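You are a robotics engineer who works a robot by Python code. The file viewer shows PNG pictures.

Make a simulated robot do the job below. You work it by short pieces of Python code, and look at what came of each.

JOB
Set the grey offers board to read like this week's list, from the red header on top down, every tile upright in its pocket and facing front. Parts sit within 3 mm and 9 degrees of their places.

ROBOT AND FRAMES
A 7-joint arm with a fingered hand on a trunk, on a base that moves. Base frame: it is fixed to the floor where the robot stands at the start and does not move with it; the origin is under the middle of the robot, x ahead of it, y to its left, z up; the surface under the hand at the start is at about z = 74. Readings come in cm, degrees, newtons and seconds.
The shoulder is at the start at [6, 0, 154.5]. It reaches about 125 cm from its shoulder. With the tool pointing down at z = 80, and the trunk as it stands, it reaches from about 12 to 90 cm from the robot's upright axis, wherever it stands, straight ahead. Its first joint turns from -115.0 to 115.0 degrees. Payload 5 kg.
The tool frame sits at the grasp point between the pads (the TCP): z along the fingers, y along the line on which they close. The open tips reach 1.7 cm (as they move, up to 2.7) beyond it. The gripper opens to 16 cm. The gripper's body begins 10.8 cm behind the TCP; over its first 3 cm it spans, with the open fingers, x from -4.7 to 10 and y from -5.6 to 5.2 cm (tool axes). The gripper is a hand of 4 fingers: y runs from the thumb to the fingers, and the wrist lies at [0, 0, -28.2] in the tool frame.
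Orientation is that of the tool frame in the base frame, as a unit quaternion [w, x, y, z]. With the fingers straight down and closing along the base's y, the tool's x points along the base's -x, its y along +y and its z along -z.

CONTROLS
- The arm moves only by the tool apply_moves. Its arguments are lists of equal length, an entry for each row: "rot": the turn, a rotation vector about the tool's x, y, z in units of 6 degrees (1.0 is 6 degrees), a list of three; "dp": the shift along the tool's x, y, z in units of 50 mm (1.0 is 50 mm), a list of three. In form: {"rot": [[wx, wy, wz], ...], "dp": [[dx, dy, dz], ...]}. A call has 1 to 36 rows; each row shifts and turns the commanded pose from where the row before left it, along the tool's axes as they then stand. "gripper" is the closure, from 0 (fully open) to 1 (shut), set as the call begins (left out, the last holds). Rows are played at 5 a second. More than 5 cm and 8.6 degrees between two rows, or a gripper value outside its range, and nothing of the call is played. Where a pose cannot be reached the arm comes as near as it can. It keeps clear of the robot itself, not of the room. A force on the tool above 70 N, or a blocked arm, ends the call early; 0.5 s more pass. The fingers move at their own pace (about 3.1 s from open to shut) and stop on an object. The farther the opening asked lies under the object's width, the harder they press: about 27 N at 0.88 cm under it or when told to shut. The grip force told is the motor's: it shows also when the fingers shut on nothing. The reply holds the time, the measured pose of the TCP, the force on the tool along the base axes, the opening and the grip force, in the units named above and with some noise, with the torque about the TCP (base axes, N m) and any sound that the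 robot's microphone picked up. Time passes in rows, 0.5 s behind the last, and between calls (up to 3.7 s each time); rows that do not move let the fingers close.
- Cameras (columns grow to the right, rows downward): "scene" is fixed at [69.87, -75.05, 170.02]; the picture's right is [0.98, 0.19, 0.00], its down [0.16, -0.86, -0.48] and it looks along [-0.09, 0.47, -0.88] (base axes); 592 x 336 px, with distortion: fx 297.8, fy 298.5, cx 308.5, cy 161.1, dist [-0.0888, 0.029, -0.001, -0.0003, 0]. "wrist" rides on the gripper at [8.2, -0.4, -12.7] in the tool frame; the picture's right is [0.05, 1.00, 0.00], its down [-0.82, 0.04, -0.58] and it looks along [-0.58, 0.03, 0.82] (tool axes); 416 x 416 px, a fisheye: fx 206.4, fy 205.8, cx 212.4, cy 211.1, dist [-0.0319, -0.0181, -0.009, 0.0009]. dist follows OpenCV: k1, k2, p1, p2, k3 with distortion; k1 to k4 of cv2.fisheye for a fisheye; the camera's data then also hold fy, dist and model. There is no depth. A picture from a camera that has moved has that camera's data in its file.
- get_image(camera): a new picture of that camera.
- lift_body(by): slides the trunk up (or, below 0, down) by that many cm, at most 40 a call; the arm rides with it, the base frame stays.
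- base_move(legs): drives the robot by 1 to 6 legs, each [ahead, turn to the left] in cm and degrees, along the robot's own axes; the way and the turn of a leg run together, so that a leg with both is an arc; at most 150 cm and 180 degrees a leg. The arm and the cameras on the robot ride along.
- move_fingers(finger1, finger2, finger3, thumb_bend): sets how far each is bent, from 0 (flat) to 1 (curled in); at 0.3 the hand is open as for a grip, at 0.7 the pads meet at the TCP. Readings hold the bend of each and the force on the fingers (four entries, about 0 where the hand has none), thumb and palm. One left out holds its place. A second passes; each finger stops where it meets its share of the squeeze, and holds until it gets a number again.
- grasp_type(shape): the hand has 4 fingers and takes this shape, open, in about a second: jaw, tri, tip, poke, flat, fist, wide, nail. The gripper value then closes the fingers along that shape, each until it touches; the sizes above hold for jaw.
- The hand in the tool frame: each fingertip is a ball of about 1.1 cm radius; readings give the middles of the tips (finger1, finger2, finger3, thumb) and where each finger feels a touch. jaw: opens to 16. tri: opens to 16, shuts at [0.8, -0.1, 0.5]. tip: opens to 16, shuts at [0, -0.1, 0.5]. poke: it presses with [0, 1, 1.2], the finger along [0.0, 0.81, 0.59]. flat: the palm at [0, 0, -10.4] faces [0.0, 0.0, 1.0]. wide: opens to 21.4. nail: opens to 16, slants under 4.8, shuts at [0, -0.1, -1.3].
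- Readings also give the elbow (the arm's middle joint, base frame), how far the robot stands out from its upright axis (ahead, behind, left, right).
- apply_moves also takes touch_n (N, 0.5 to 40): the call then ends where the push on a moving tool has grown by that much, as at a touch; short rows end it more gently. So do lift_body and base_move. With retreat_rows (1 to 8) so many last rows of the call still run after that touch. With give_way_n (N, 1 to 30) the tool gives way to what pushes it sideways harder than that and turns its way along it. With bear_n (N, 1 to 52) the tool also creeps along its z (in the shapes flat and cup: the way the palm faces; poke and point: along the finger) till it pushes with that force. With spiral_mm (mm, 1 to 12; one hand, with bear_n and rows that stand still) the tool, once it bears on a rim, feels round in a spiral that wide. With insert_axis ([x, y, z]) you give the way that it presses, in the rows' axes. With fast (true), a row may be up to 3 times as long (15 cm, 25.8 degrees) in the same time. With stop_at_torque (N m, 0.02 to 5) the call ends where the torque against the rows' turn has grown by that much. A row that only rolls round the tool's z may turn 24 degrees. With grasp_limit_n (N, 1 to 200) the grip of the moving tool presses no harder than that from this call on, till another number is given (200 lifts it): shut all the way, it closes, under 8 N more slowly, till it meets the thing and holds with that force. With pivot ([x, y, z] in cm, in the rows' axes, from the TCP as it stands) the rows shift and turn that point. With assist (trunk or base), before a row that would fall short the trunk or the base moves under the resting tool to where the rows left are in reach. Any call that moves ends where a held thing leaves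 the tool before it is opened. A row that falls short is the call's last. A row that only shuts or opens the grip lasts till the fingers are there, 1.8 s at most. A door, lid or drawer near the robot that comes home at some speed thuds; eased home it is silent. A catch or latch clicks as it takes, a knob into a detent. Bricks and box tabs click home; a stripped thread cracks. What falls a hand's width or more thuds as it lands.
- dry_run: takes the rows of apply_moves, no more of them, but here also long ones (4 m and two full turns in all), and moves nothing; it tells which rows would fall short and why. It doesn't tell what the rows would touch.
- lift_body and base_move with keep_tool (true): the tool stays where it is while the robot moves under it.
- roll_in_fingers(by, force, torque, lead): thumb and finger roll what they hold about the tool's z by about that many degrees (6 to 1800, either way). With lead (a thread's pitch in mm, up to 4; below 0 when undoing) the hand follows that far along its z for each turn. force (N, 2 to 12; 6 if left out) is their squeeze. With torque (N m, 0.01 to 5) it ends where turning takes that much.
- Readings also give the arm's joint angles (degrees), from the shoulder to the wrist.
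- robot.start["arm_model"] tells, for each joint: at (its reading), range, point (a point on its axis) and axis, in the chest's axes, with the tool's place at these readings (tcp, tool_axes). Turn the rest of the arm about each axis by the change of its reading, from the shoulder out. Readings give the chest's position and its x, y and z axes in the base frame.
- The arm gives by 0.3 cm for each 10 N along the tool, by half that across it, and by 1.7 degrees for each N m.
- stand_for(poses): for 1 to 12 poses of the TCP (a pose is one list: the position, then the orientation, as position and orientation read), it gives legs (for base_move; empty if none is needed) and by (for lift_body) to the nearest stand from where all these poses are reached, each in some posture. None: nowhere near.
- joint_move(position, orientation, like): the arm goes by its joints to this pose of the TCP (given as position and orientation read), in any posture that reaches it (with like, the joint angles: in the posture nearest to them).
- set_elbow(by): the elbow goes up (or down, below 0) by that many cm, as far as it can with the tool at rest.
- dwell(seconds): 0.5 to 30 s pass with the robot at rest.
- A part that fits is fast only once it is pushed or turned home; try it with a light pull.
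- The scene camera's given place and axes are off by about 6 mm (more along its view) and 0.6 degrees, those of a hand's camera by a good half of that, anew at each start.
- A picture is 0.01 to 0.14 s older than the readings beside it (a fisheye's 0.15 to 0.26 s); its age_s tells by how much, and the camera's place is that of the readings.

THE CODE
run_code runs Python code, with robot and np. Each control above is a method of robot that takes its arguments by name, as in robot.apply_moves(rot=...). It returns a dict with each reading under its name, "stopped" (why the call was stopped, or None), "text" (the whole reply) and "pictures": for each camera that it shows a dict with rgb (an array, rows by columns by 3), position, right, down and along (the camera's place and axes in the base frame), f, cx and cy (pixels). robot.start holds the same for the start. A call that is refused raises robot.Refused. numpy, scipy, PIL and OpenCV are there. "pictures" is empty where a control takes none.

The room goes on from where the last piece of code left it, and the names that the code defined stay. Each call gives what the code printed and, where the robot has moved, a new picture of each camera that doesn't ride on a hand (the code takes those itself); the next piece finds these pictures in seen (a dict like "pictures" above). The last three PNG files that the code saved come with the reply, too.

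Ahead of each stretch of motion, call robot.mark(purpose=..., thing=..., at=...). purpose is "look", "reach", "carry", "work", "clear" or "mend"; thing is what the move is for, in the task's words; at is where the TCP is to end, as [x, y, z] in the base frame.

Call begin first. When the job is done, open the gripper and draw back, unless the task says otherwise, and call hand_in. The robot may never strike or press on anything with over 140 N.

Request:
begin()

```text
The code runs in /workdir/runs/start0.
time: 0.0
position: [63.53, -6.15, 110.76]
orientation: [0.0, 0.0, 1.0, -0.001]
contact_force: [0.1, -0.5, -0.4]
wrist_torque: [0.03, 0.01, 0.01]
gripper_width: 16.0
gripper_force: 0.0
shape: jaw
bend: [0.3, 0.3, 0.3, 0.3]
finger forces: [0.0, 0.0, 0.0, 0.0, 0.1, 0.1]
fingertips: [[2.97, 9.0, 0.74], [-0.02, 8.99, 0.68], [-3.01, 9.02, 0.67], [0.01, -9.18, 0.4]]
joint angles: [13.7, 51.8, 9.1, 113.5, -25.8, 16.5, -73.2]
elbow: [46.88, -9.29, 182.06]
trunk travel left (down, up): [-90.0, 9.0]
robot x, y, heading: [0.18, -0.5, -0.1]
stands out: [69.7, 31.0, 35.0, 35.0]
chest position: [0.01, 0.07, 154.51]
chest axes: [[1.0, 0.0, -0.0001], [0.0, 1.0, 0.0], [0.0001, 0.0, 1.0]]
at 0 s; pictures: scene
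```

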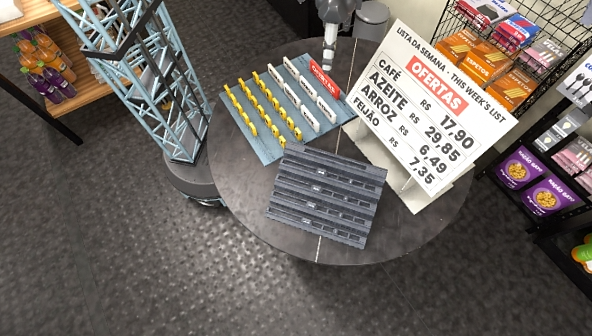

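```python
from PIL import Image
import cv2, json
print({k:(v if k!='pictures' else list(v)) for k,v in robot.start.items()})
s=robot.get_image(camera='scene'); w=robot.get_image(camera='wrist')
print(s['text']); print(w['text'])
S=s['pictures']['scene']; W=w['pictures']['wrist']
print({k:v for k,v in S.items() if k!='rgb'}); print({k:v for k,v in W.items() if k!='rgb'})
Image.fromarray(S['rgb']).crop((200,0,530,280)).resize((1320,1120),Image.BICUBIC).save('s.png')
Image.fromarray(W['rgb']).resize((1248,1248),Image.BICUBIC).save('w.png')
```

```text
{'stopped': None, 'text': 'time: 0.0\nposition: [63.53, -6.15, 110.76]\norientation: [0.0, 0.0, 1.0, -0.001]\ncontact_force: [0.1, -0.5, -0.4]\nwrist_torque: [0.03, 0.01, 0.01]\ngripper_width: 16.0\ngripper_force: 0.0\nshape: jaw\nbend: [0.3, 0.3, 0.3, 0.3]\nfinger forces: [0.0, 0.0, 0.0, 0.0, 0.1, 0.1]\nfingertips: [[2.97, 9.0, 0.74], [-0.02, 8.99, 0.68], [-3.01, 9.02, 0.67], [0.01, -9.18, 0.4]]\njoint angles: [13.7, 51.8, 9.1, 113.5, -25.8, 16.5, -73.2]\nelbow: [46.88, -9.29, 182.06]\ntrunk travel left (down, up): [-90.0, 9.0]\nrobot x, y, heading: [0.18, -0.5, -0.1]\nstands out: [69.7, 31.0, 35.0, 35.0]\nchest position: [0.01, 0.07, 154.51]\nchest axes: [[1.0, 0.0, -0.0001], [0.0, 1.0, 0.0], [0.0001, 0.0, 1.0]]', 'time': 0.0, 'position': [63.53, -6.15, 110.76], 'orientation': [0.0, 0.0, 1.0, -0.001], 'contact_force': [0.1, -0.5, -0.4], 'wrist_torque': [0.03, 0.01, 0.01], 'gripper_width': 16.0, 'gripper_force': 0.0, 'shape': 'jaw', 'bend': [0.3, 0.3, 0.3, 0.3], 'finger forces': [0.0, 0.0, 0.0, 0.0, 0.1, 0.1], 'fingertips': [[2.97, 9.0, 0.74], [-0.02, 8.99, 0.68], [-3.01, 9.02, 0.67], [0.01, -9.18, 0.4]], 'joint angles': [13.7, 51.8, 9.1, 113.5, -25.8, 16.5, -73.2], 'elbow': [46.88, -9.29, 182.06], 'trunk travel left (down,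 up)': [-90.0, 9.0], 'robot x, y, heading': [0.18, -0.5, -0.1], 'stands out': [69.7, 31.0, 35.0, 35.0], 'chest position': [0.01, 0.07, 154.51], 'chest axes': [[1.0, 0.0, -0.0001], [0.0, 1.0, 0.0], [0.0001, 0.0, 1.0]], 'pictures': ['scene', 'wrist'], 'arm_model': {'at': [13.7, 51.83, 9.12, 113.55, -25.77, 16.55, -73.21], 'range': [[-112.0, 112.0], [-18.0, 155.0], [-147.0, 147.0], [2.0, 147.0], [-164.0, 164.0], [-115.0, 115.0], [-172.0, 172.0]], 'point': [[5.99, 0.0, -9.99], [5.98, -0.01, 0.01], [17.42, -2.79, 9.26], [46.83, -9.26, 27.51], [54.97, -8.76, 14.48], [63.52, -6.16, -15.55], [63.52, -6.15, -22.55]], 'axis': [[0.0001, 0.0, -1.0], [0.2369, 0.9715, 0.0001], [0.7638, -0.1863, 0.6181], [0.1387, 0.9825, 0.1247], [0.2728, 0.0831, -0.9585], [-0.289, 0.9573, 0.0007], [0.0001, 0.0008, -1.0]], 'slides': [False, False, False, False, False, False, False], 'tcp': [63.52, -6.13, -43.72], 'tool_axes': [[-1.0, -0.0001, -0.0001], [-0.0001, 1.0, 0.0008], [0.0001, 0.0008, -1.0]]}}
taken
taken
{'position': array([ 69.87, -75.05, 170.02]), 'right': array([0.9825, 0.1864, 0.    ]), 'down': array([ 0.1639, -0.8641, -0.4758]), 'along': array([-0.0887,  0.4675, -0.8795]), 'f': 297.8, 'cx': 308.5, 'cy': 161.1, 'fy': 298.5, 'dist': array([-0.0888,  0.029 , -0.001 , -0.0003,  0.    ]), 'model': 'radial', 'age_s': 0.107}
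{'position': array([ 55.33,  -6.53, 123.39]), 'right': array([-0.0512,  0.9987,  0.0016]), 'down': array([0.8155, 0.0409, 0.5773]), 'along': array([ 0.5765,  0.0308, -0.8166]), 'f': 206.4, 'cx': 212.4, 'cy': 211.1, 'fy': 205.8, 'dist': array([-0.0319, -0.0181, -0.009 ,  0.0009]), 'model': 'fisheye', 'age_s': 0.192}
at 0 s; pictures: s.png, w.png
```

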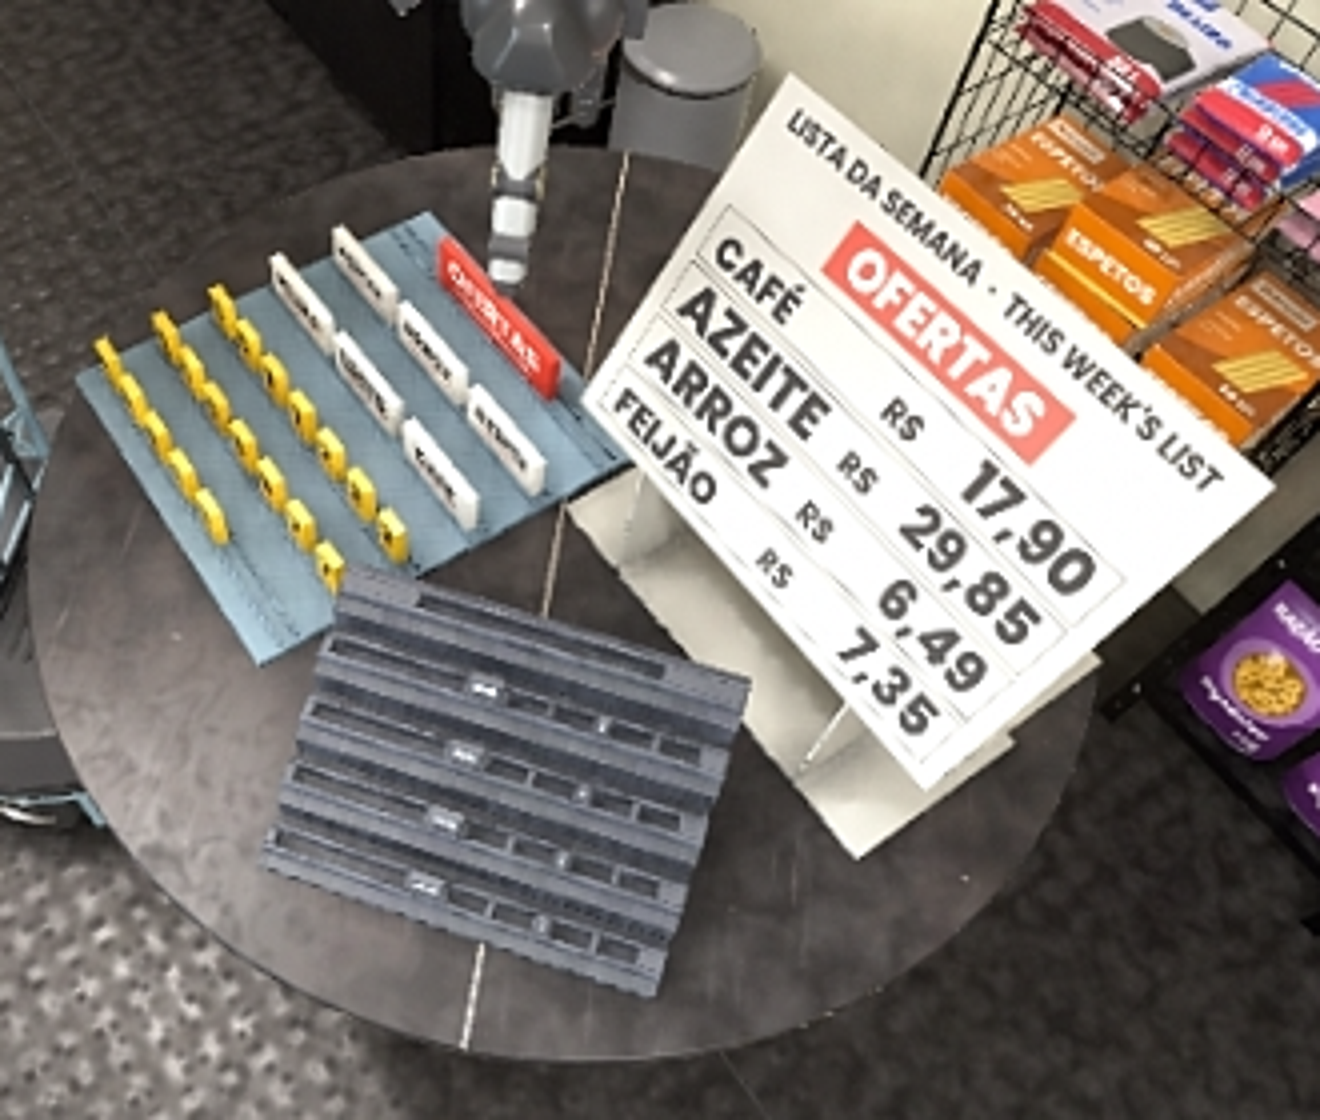

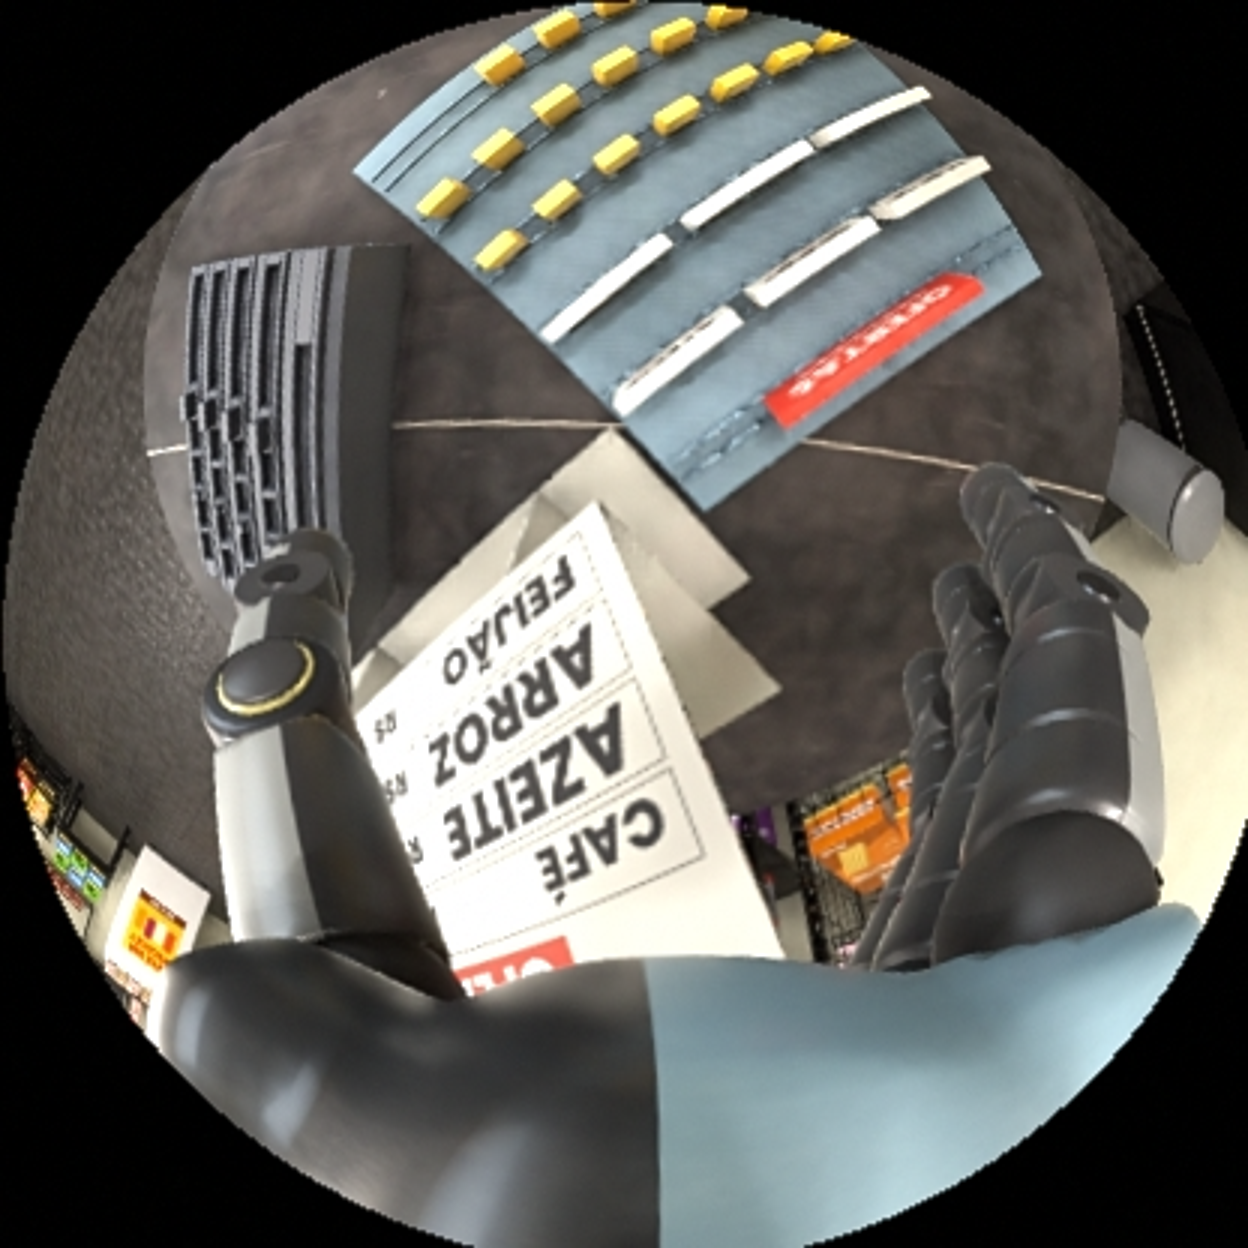

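```python
from scipy.spatial.transform import Rotation as Rot
from PIL import ImageDraw
np.set_printoptions(precision=2,suppress=True,linewidth=160)
def avg(cam,n=8):
    ims=[];ps=[]
    for i in range(n):
        r=robot.get_image(camera=cam); p=r['pictures'][cam]; ims.append(p['rgb'].astype(float)); ps.append(p)
    P=dict(ps[-1]); P['rgb']=np.mean(ims,0)
    for k in ('position','right','down','along'): P[k]=np.mean([q[k] for q in ps],0)
    return P
def camR(C):
    R=np.array([C['right'],C['down'],C['along']],float); u,_,vt=np.linalg.svd(R); return u@vt
def proj(C,X):
    X=np.asarray(X,float); q=(X-C['position'])@camR(C).T
    d=C['dist']
    if C['model']=='fisheye':
        r=np.hypot(q[...,0],q[...,1])+1e-12; th=np.arctan2(r,q[...,2])
        td=th*(1+d[0]*th**2+d[1]*th**4+d[2]*th**6+d[3]*th**8)
        x=td*q[...,0]/r; y=td*q[...,1]/r
    else:
        a=q[...,0]/q[...,2]; b=q[...,1]/q[...,2]; r2=a*a+b*b
        k=1+d[0]*r2+d[1]*r2**2+d[4]*r2**3
        x=a*k+2*d[2]*a*b+d[3]*(r2+2*a*a); y=b*k+d[2]*(r2+2*b*b)+2*d[3]*a*b
    return np.stack([C['f']*x+C['cx'],C['fy']*y+C['cy']],-1)
def ray(C,uv):
    uv=np.asarray(uv,float); x=(uv[...,0]-C['cx'])/C['f']; y=(uv[...,1]-C['cy'])/C['fy']; d=C['dist']
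    if C['model']=='fisheye':
        td=np.hypot(x,y)+1e-12; th=td.copy()
        for i in range(30): th=td/(1+d[0]*th**2+d[1]*th**4+d[2]*th**6+d[3]*th**8)
        q=np.stack([np.sin(th)*x/td,np.sin(th)*y/td,np.cos(th)],-1)
    else:
        a=x.copy();b=y.copy()
        for i in range(30):
            r2=a*a+b*b;k=1+d[0]*r2+d[1]*r2**2+d[4]*r2**3
            a,b=(x-2*d[2]*a*b-d[3]*(r2+2*a*a))/k,(y-d[2]*(r2+2*b*b)-2*d[3]*a*b)/k
        q=np.stack([a,b,np.ones_like(a)],-1); q/=np.linalg.norm(q,axis=-1,keepdims=True)
    return q@camR(C)
def onz(C,uv,z):
    r=ray(C,uv); t=(z-C['position'][2])/r[...,2]; return C['position']+r*t[...,None]
def tri(obs):
    A=np.zeros((3,3));b=np.zeros(3)
    for C,uv in obs:
        r=ray(C,uv);M=np.eye(3)-np.outer(r,r);A+=M;b+=M@C['position']
    X=np.linalg.solve(A,b); return X,[float(np.linalg.norm(proj(C,X)-uv).round(2)) for C,uv in obs]
def zoom(C,box,k,name=None,pts=None,lines=None,gamma=1.0,grid=10):
    x0,y0,x1,y1=box
    xs=x0+(np.arange(int((x1-x0)*k))+.5)/k-.0; ys=y0+(np.arange(int((y1-y0)*k))+.5)/k
    mx,my=np.meshgrid(xs,ys)
    im=cv2.remap(C['rgb'].astype(np.float32),mx.astype(np.float32),my.astype(np.float32),cv2.INTER_CUBIC)
    im=(255*np.clip(im/255,0,1)**gamma).astype(np.uint8); I=Image.fromarray(im); D=ImageDraw.Draw(I)
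    if grid:
        for u in range(int(np.ceil(x0/grid))*grid,int(x1),grid): D.line([((u-x0)*k,0),((u-x0)*k,8)],fill=(0,255,0)); D.text(((u-x0)*k+2,8),str(u),fill=(0,255,0))
        for v in range(int(np.ceil(y0/grid))*grid,int(y1),grid): D.line([(0,(v-y0)*k),(8,(v-y0)*k)],fill=(0,255,0)); D.text((10,(v-y0)*k-5),str(v),fill=(0,255,0))
    if pts is not None:
        for u,v in np.reshape(pts,(-1,2)): D.ellipse([(u-x0)*k-2,(v-y0)*k-2,(u-x0)*k+2,(v-y0)*k+2],fill=(255,0,255))
    if lines is not None:
        for L in lines: D.line([((u-x0)*k,(v-y0)*k) for u,v in L],fill=(255,0,255))
    if name: I.save(name)
    return I
S0=avg('scene',16); W0=avg('wrist',16)
zoom(S0,(215,45,365,175),9,'a.png'); zoom(S0,(255,135,400,260),9,'b.png',gamma=0.7); zoom(W0,(110,-5,355,180),5.5,'c.png')
```

```text
at 0 s; pictures: a.png, b.png, c.png
```

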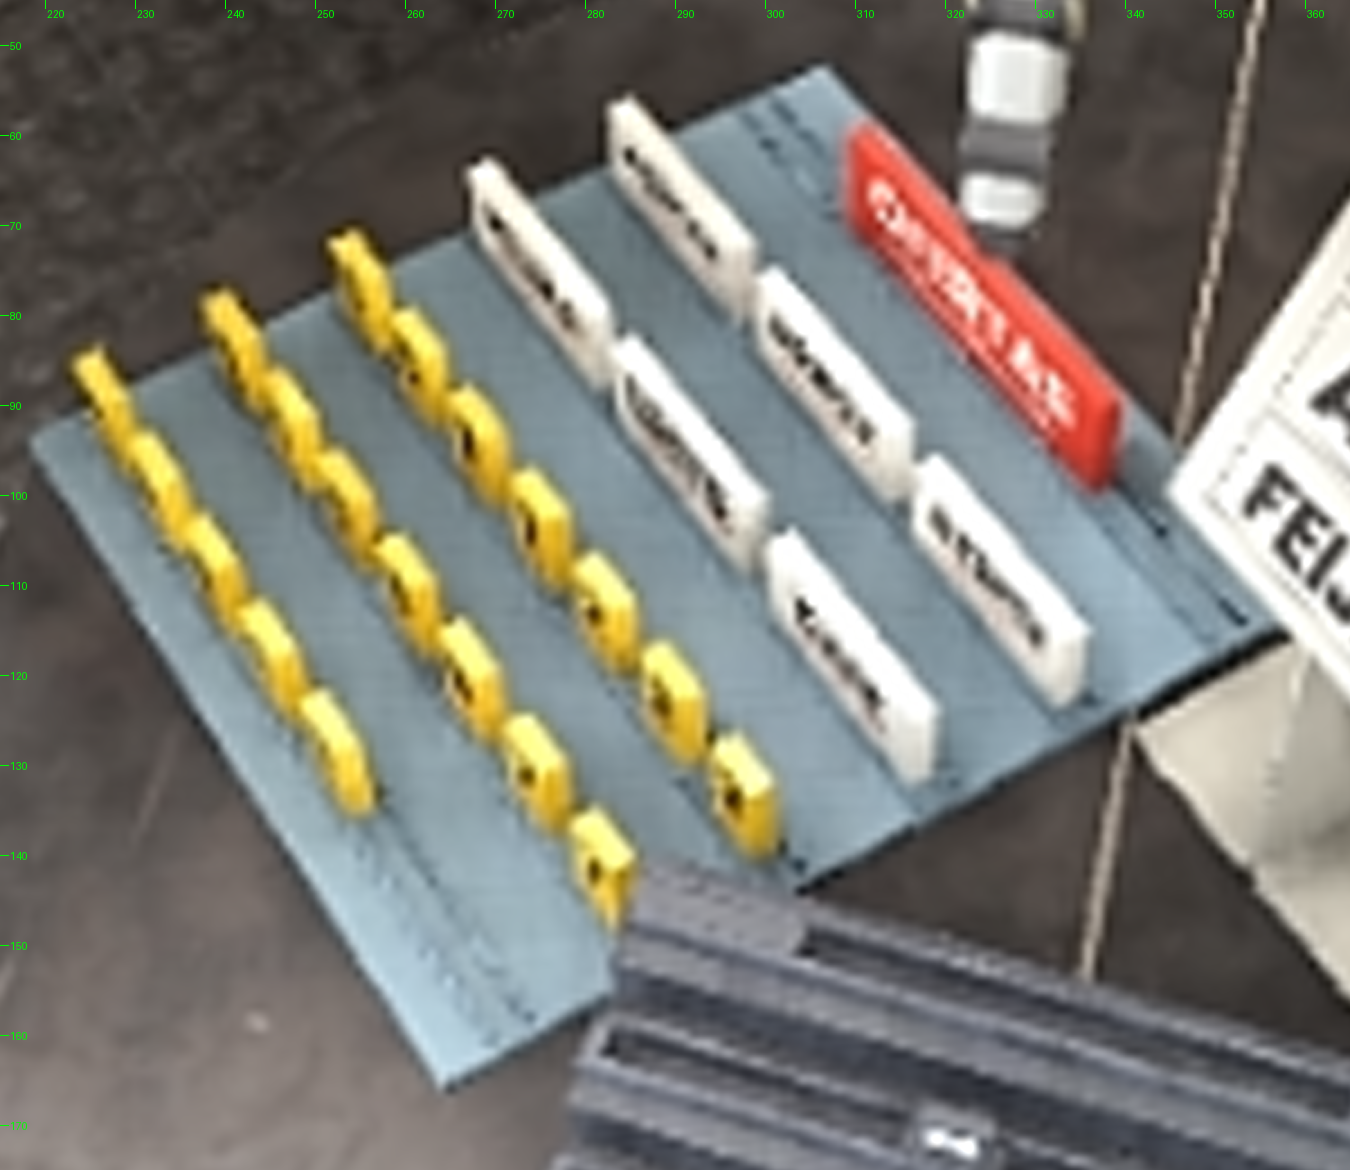

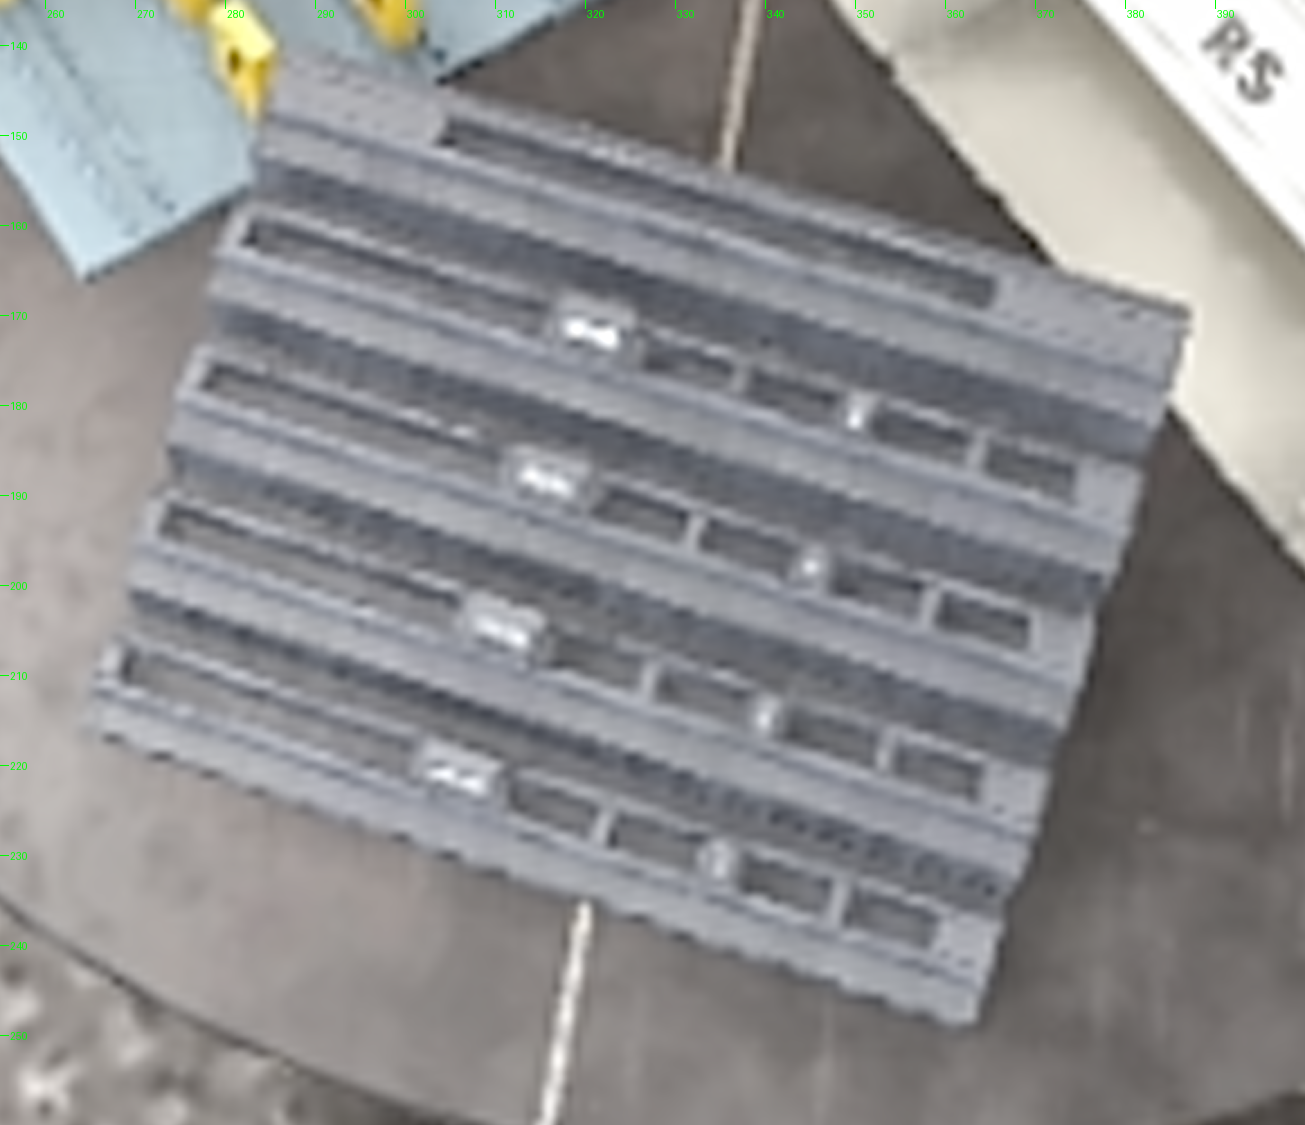

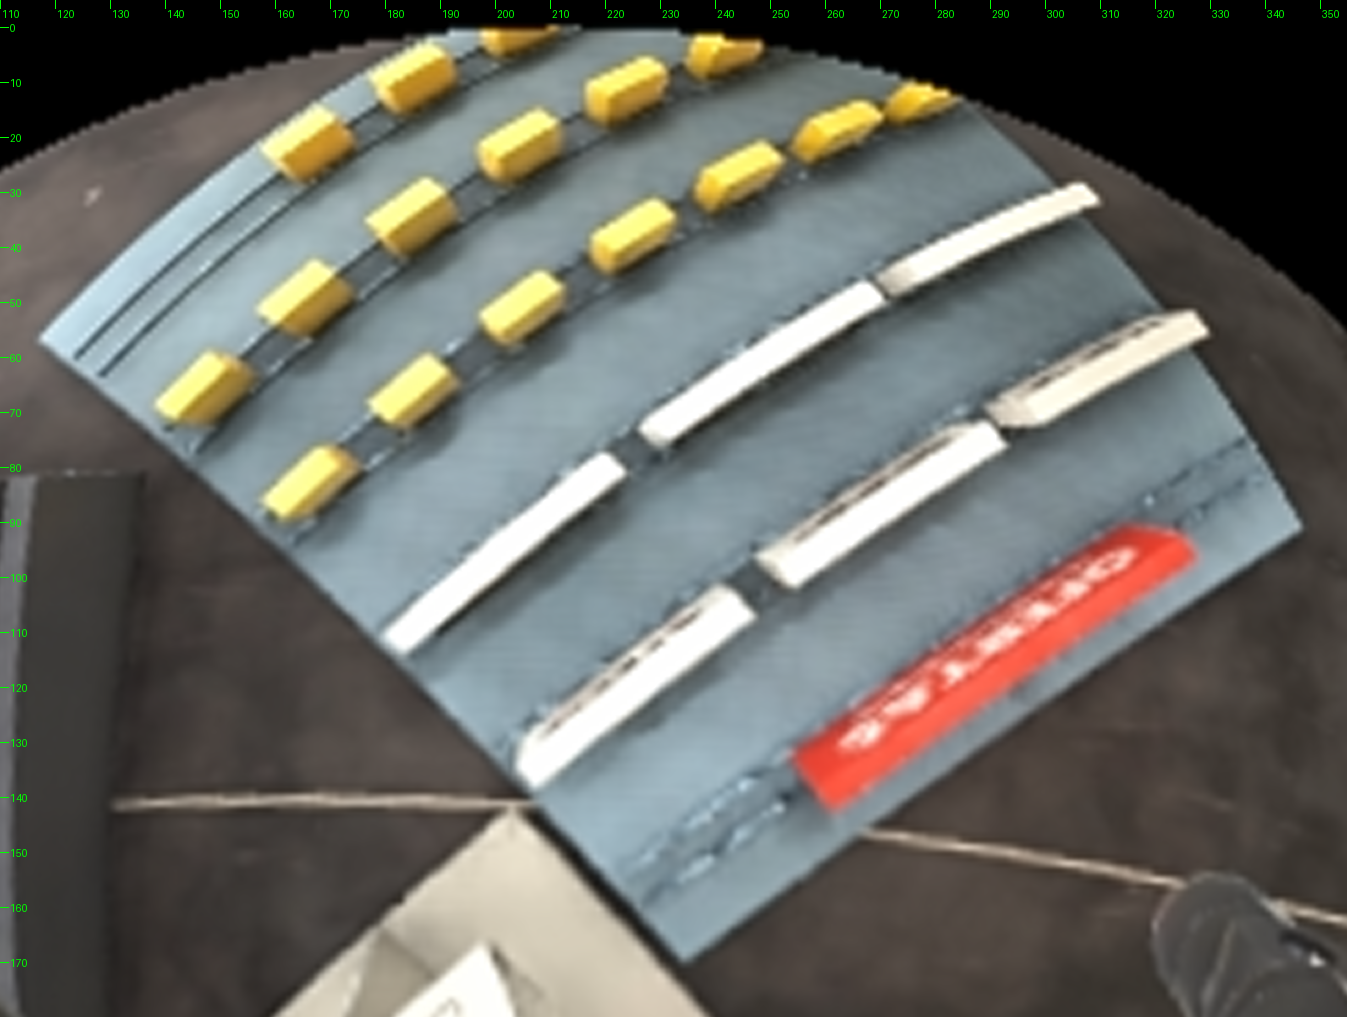

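```python
def cz(box,k,x,y): return np.array([box[0]+x/k,box[1]+y/k])
a=lambda x,y:cz((215,45),9,x,y); b=lambda x,y:cz((255,135),9,x,y); c=lambda x,y:cz((110,-5),5.5,x,y)
for n,p,q in [('rackB',a(823,62),c(1303,527)),('rackC',a(441,1092),c(38,340)),
 ('hdrTL',a(855,128),c(1190,545)),('hdrTR',a(1108,402),c(826,802)),
 ('w2L',a(622,103),c(1200,320)),('w2R',a(1075,635),c(527,777)),('w1L',a(480,165),c(1090,192)),('w1R',a(922,716),c(398,645)),
 ('d3R',a(742,762),c(308,480)),('d2R',a(602,838),c(195,383)),('d1R',a(332,718),c(303,140)),('listbase',a(1135,732),c(513,808)),('listcorner',a(1167,490),c(487,945))]:
    print(n,*tri([(S0,p),(W0,q)]))
zoom(W0,(45,70,150,215),9,'a.png',gamma=0.6)
zoom(S0,(335,10,530,225),6,'b.png')
```

```text
rackB [49.66 25.07 80.3 ] [0.71, 1.15]
rackC [ 45.18 -29.78  75.28] [0.43, 0.5]
hdrTL [52.85 16.65 84.28] [0.6, 1.09]
hdrTR [66.2   4.06 82.58] [0.79, 1.43]
w2L [42.21 16.64 84.06] [0.2, 0.27]
w2R [66.51 -7.18 80.92] [0.8, 1.37]
w1L [36.82 12.39 83.15] [0.58, 0.67]
w1R [ 61.17 -12.24  80.89] [0.29, 0.49]
d3R [ 54.46 -15.74  80.84] [0.24, 0.38]
d2R [ 49.84 -20.27  80.79] [0.0, 0.0]
d1R [ 38.15 -16.9   81.  ] [1.0, 1.2]
listbase [69.48 -7.77 75.55] [1.13, 1.77]
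listcorner [69.27 -7.96 91.48] [1.11, 2.18]
at 0 s; pictures: a.png, b.png
```

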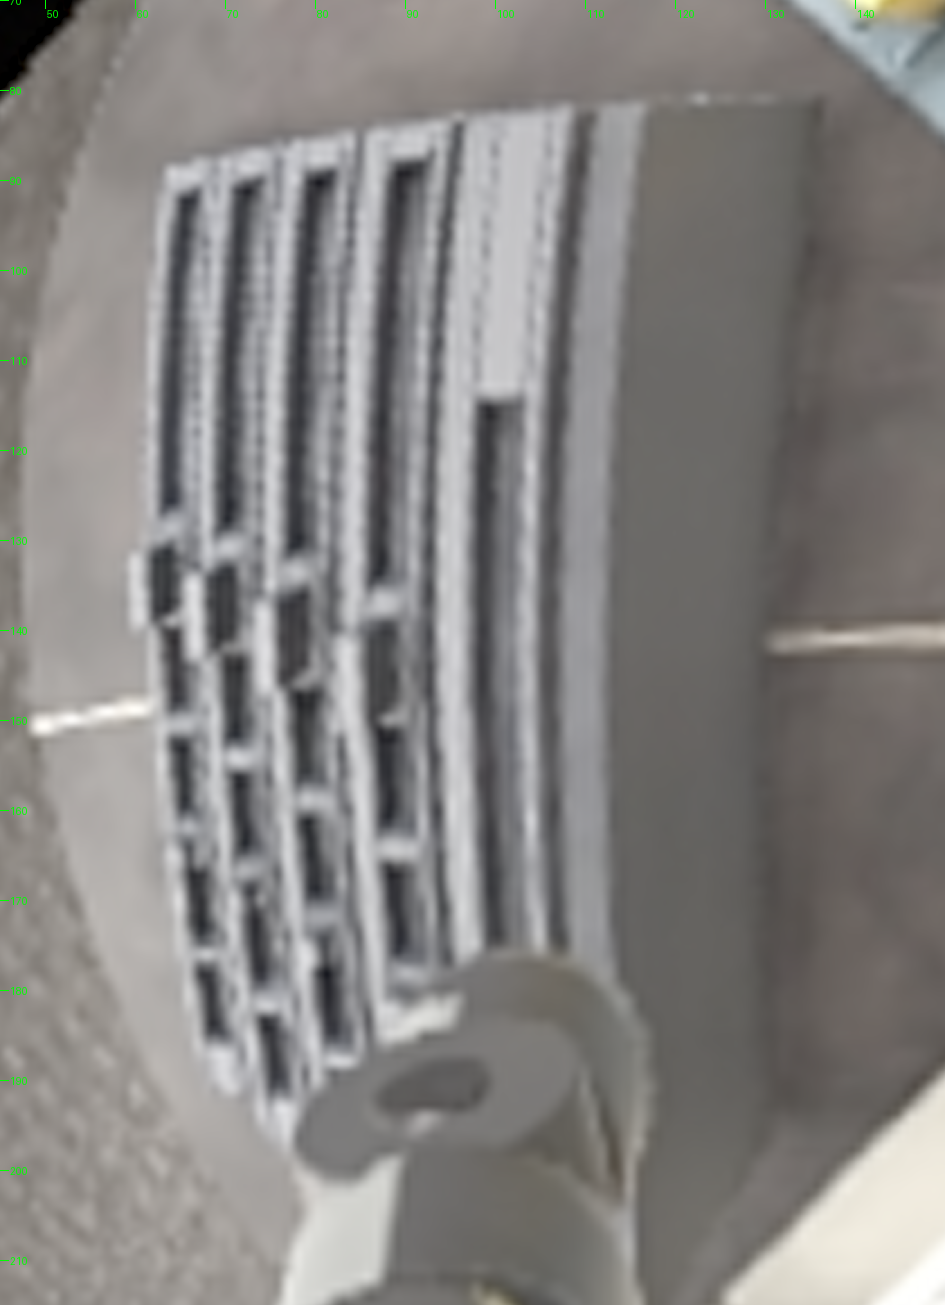

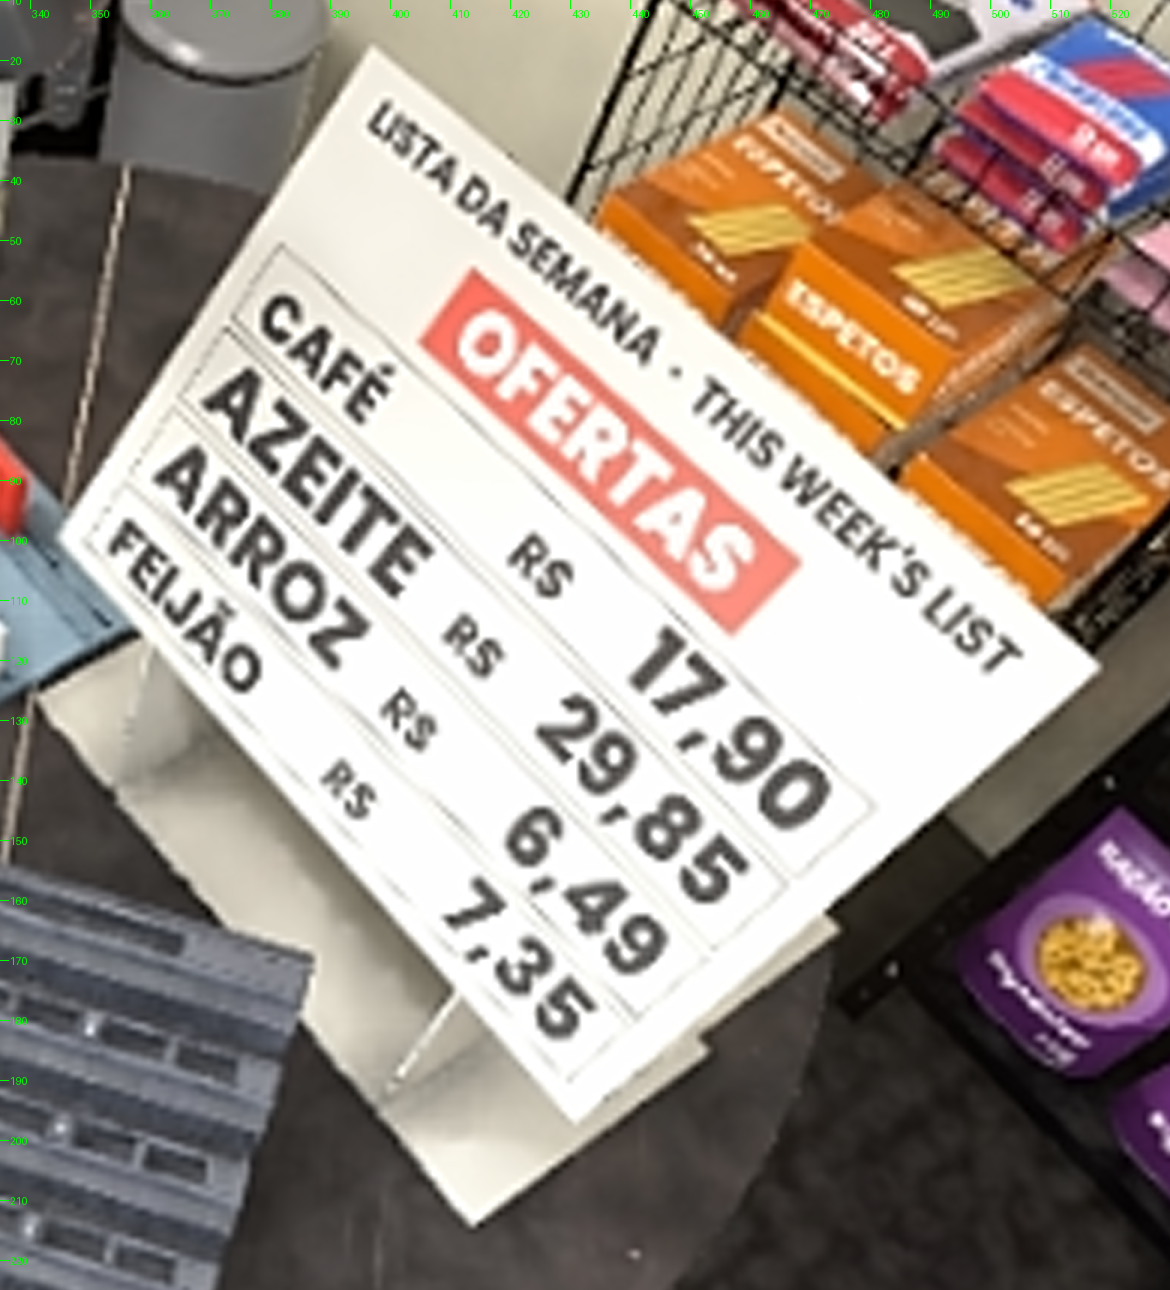

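```python
w2=lambda x,y:cz((45,70),9,x,y)
for n,p,q in [('hdrpocketL',b(447,127),w2(500,400)),('r1L',b(246,231),w2(410,160)),('r2L',b(203,375),w2(322,170)),('r3L',b(162,517),w2(250,180)),('r4L',b(122,665),w2(188,192)),
 ('r1 div',b(741,378),w2(398,848)),('r2 div',b(695,527),w2(316,800)),('r3 div',b(650,678),w2(240,757)),('r4 div',b(603,828),w2(178,724)),
 ('r2 div2',b(930,603),w2(268,1003)),('r3 div2',b(886,753),w2(205,955)),('seam',b(587,905),w2(33,725))]:
    print(n,*tri([(S0,p),(W0,q)]))
# top view at table height
def topview(C,z,xr,yr,k,gamma=1.0,grid=10):
    xs=np.arange(xr[0],xr[1],1/k); ys=np.arange(yr[1],yr[0],-1/k)
    X,Y=np.meshgrid(xs,ys); uv=proj(C,np.stack([X,Y,np.full_like(X,z)],-1)).astype(np.float32)
    im=cv2.remap(C['rgb'].astype(np.float32),uv[...,0],uv[...,1],cv2.INTER_CUBIC)
    I=Image.fromarray((255*np.clip(im/255,0,1)**gamma).astype(np.uint8)); D=ImageDraw.Draw(I)
    for x in range(int(np.ceil(xr[0]/grid))*grid,int(xr[1]),grid):
        for y in range(int(np.ceil(yr[0]/grid))*grid,int(yr[1]),grid):
            u,v=(x-xr[0])*k,(yr[1]-y)*k; D.ellipse([u-1,v-1,u+1,v+1],fill=(0,255,0)); D.text((u+2,v),f'{x},{y}',fill=(0,255,0))
    return I
topview(S0,74.5,(-20,140),(-80,60),8,0.7).save('a.png')
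zoom(S0,(40,0,300,230),5,'b.png',gamma=0.7)
```

```text
hdrpocketL [ 59.42 -27.27  87.73] [0.4, 0.6]
r1L [ 53.   -31.27  84.98] [0.29, 0.38]
r2L [ 52.33 -35.95  82.29] [0.46, 0.55]
r3L [ 51.69 -40.61  79.66] [0.52, 0.55]
r4L [ 51.08 -45.49  76.91] [0.51, 0.5]
r1 div [ 71.08 -33.78  84.84] [0.78, 1.02]
r2 div [ 70.45 -38.43  82.05] [0.44, 0.53]
r3 div [ 69.77 -43.29  79.39] [0.45, 0.5]
r4 div [ 69.1  -48.15  76.73] [0.17, 0.17]
r2 div2 [ 77.51 -40.83  83.41] [4.92, 5.55]
r3 div2 [ 77.   -45.4   80.75] [4.57, 4.79]
seam [ 68.15 -52.06  80.14] [3.2, 3.08]
at 0 s; pictures: a.png, b.png
```

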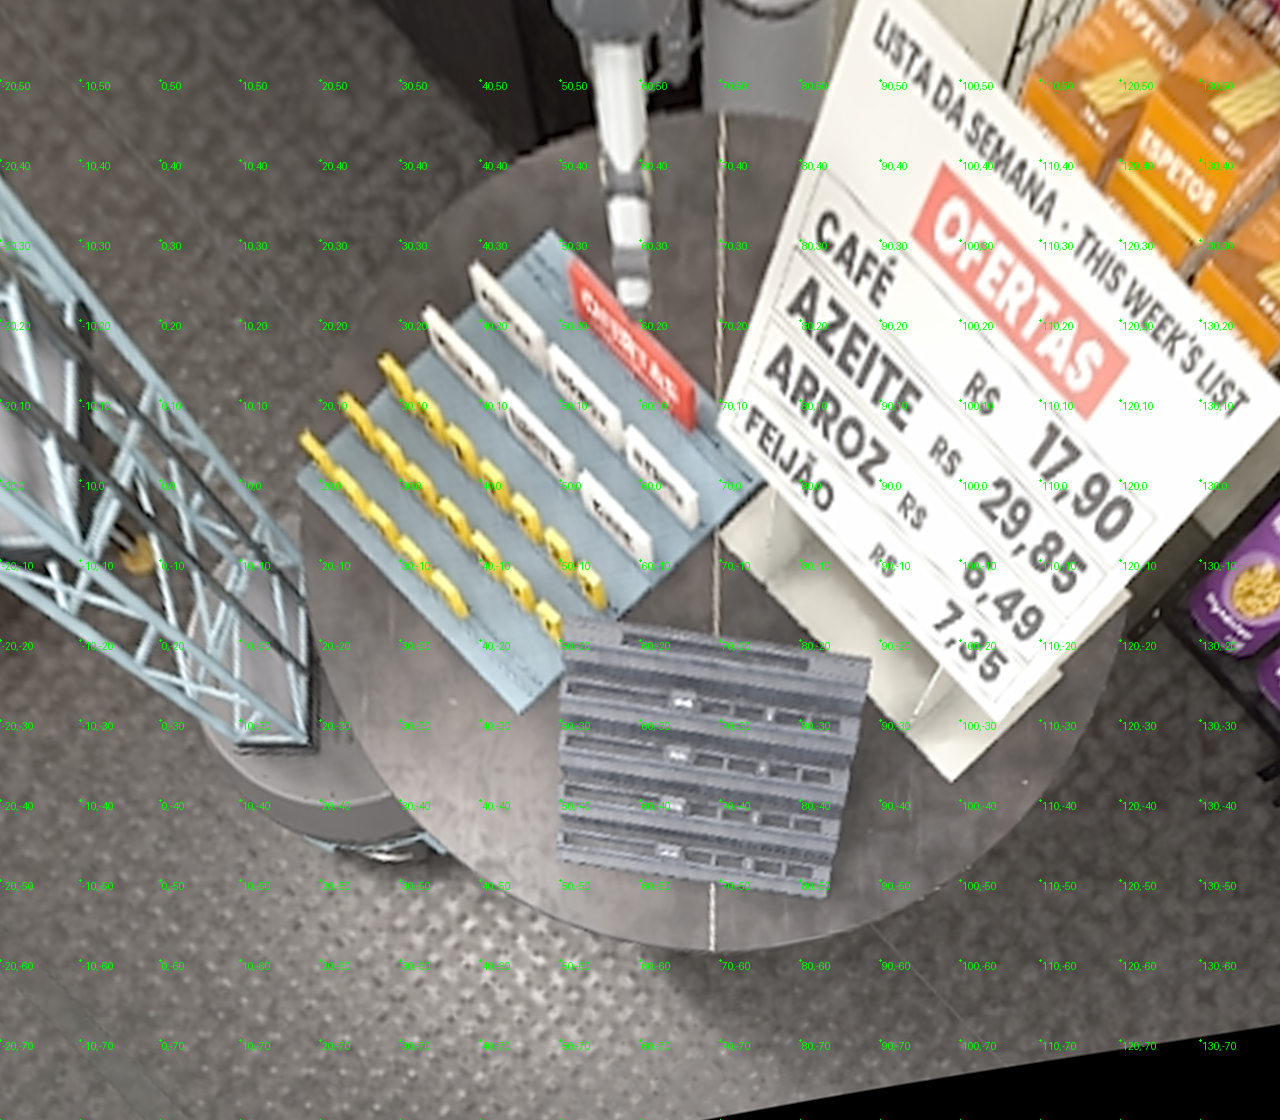

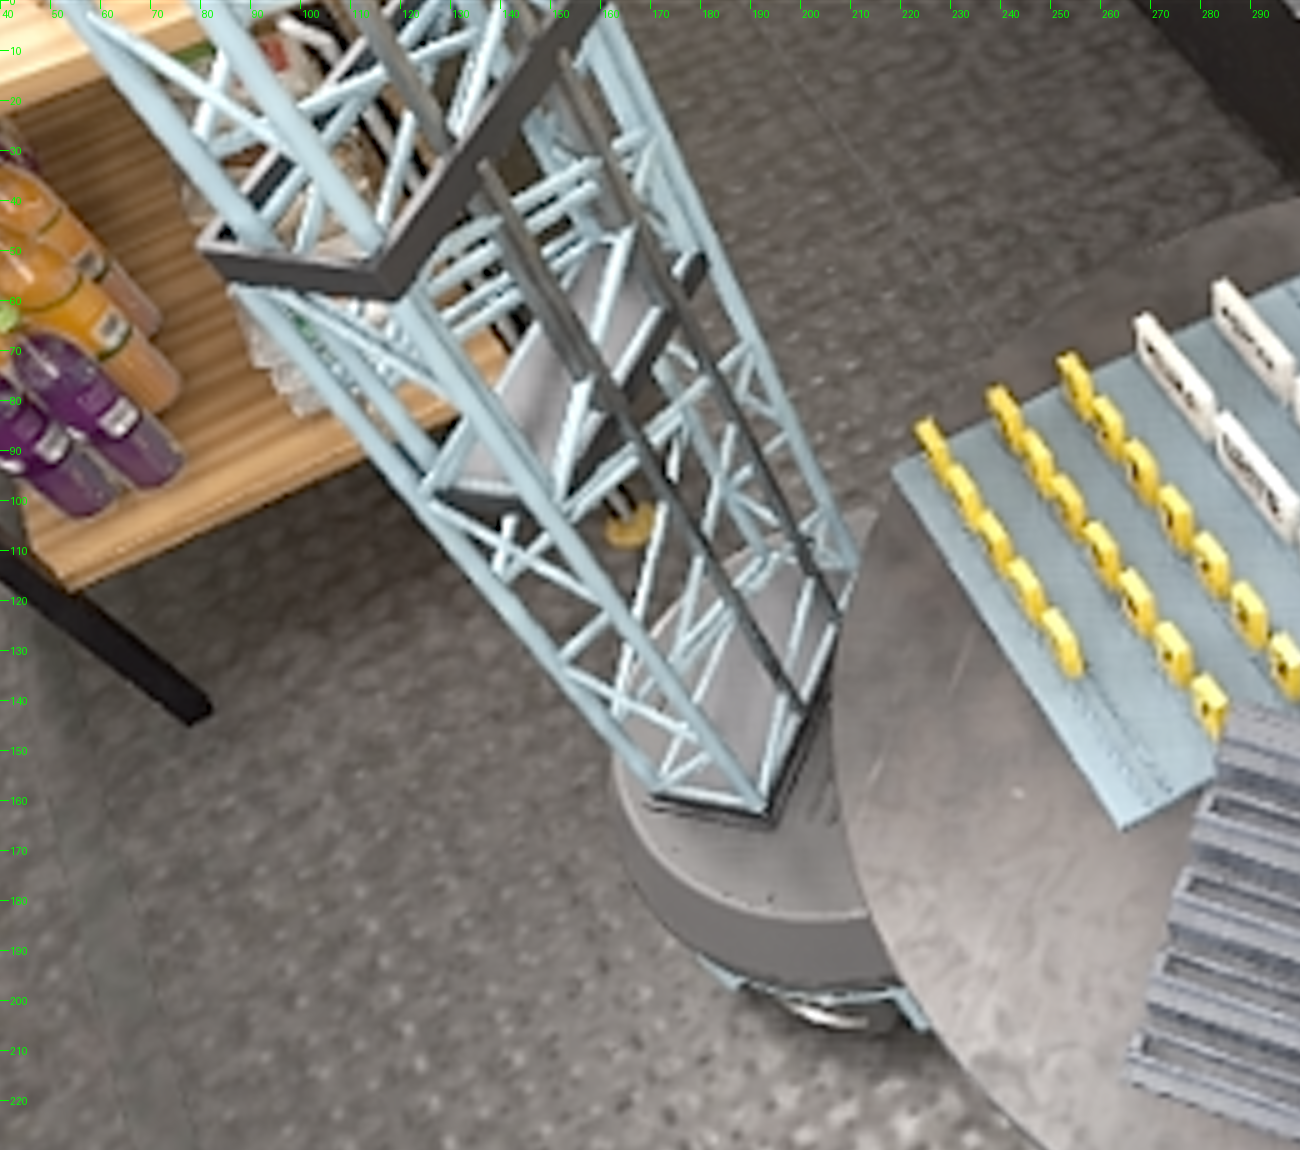

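```python
def q2R(q): return Rot.from_quat([q[1],q[2],q[3],q[0]]).as_matrix()
def R2q(R):
    q=Rot.from_matrix(R).as_quat(); return [float(q[3]),float(q[0]),float(q[1]),float(q[2])]
st=robot.start
p0=np.array(st['position']);R0=q2R(st['orientation'])
print([k for k in w.keys()])
WT=dict(W0); WT['position']=R0.T@(W0['position']-p0)
for k in ('right','down','along'): WT[k]=R0.T@W0[k]
print({k:v for k,v in WT.items() if k!='rgb'})
def sideview(C,x,k=40,gamma=0.6,yr=(-15,15),zr=(-13,4)):
    ys=np.arange(yr[0],yr[1],1/k); zs=np.arange(zr[0],zr[1],1/k); Y,Z=np.meshgrid(ys,zs)
    uv=proj(C,np.stack([np.full_like(Y,x),Y,Z],-1)).astype(np.float32)
    im=cv2.remap(C['rgb'].astype(np.float32),uv[...,0],uv[...,1],cv2.INTER_CUBIC)
    I=Image.fromarray((255*np.clip(im/255,0,1)**gamma).astype(np.uint8)); D=ImageDraw.Draw(I)
    for y in range(yr[0],yr[1]):
        for z in range(zr[0],zr[1]):
            u,v=(y-yr[0])*k,(z-zr[0])*k; D.ellipse([u-1,v-1,u+1,v+1],fill=(0,255,0))
            if y%2==0 and z%2==0: D.text((u+2,v),f'{y},{z}',fill=(0,255,0))
    return I
sideview(WT,0.6).save('a.png'); sideview(WT,3.6).save('b.png')
zoom(S0,(295,0,375,85),12,'c.png',gamma=0.6)
```

```text
['stopped', 'text', 'taken', 'pictures']
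{'position': array([  8.2 ,  -0.41, -12.63]), 'right': array([ 0.05,  1.  , -0.  ]), 'down': array([-0.82,  0.04, -0.58]), 'along': array([-0.58,  0.03,  0.82]), 'f': 206.4, 'cx': 212.4, 'cy': 211.1, 'fy': 205.8, 'dist': array([-0.03, -0.02, -0.01,  0.  ]), 'model': 'fisheye', 'age_s': 0.192}
at 0 s; pictures: a.png, b.png, c.png
```

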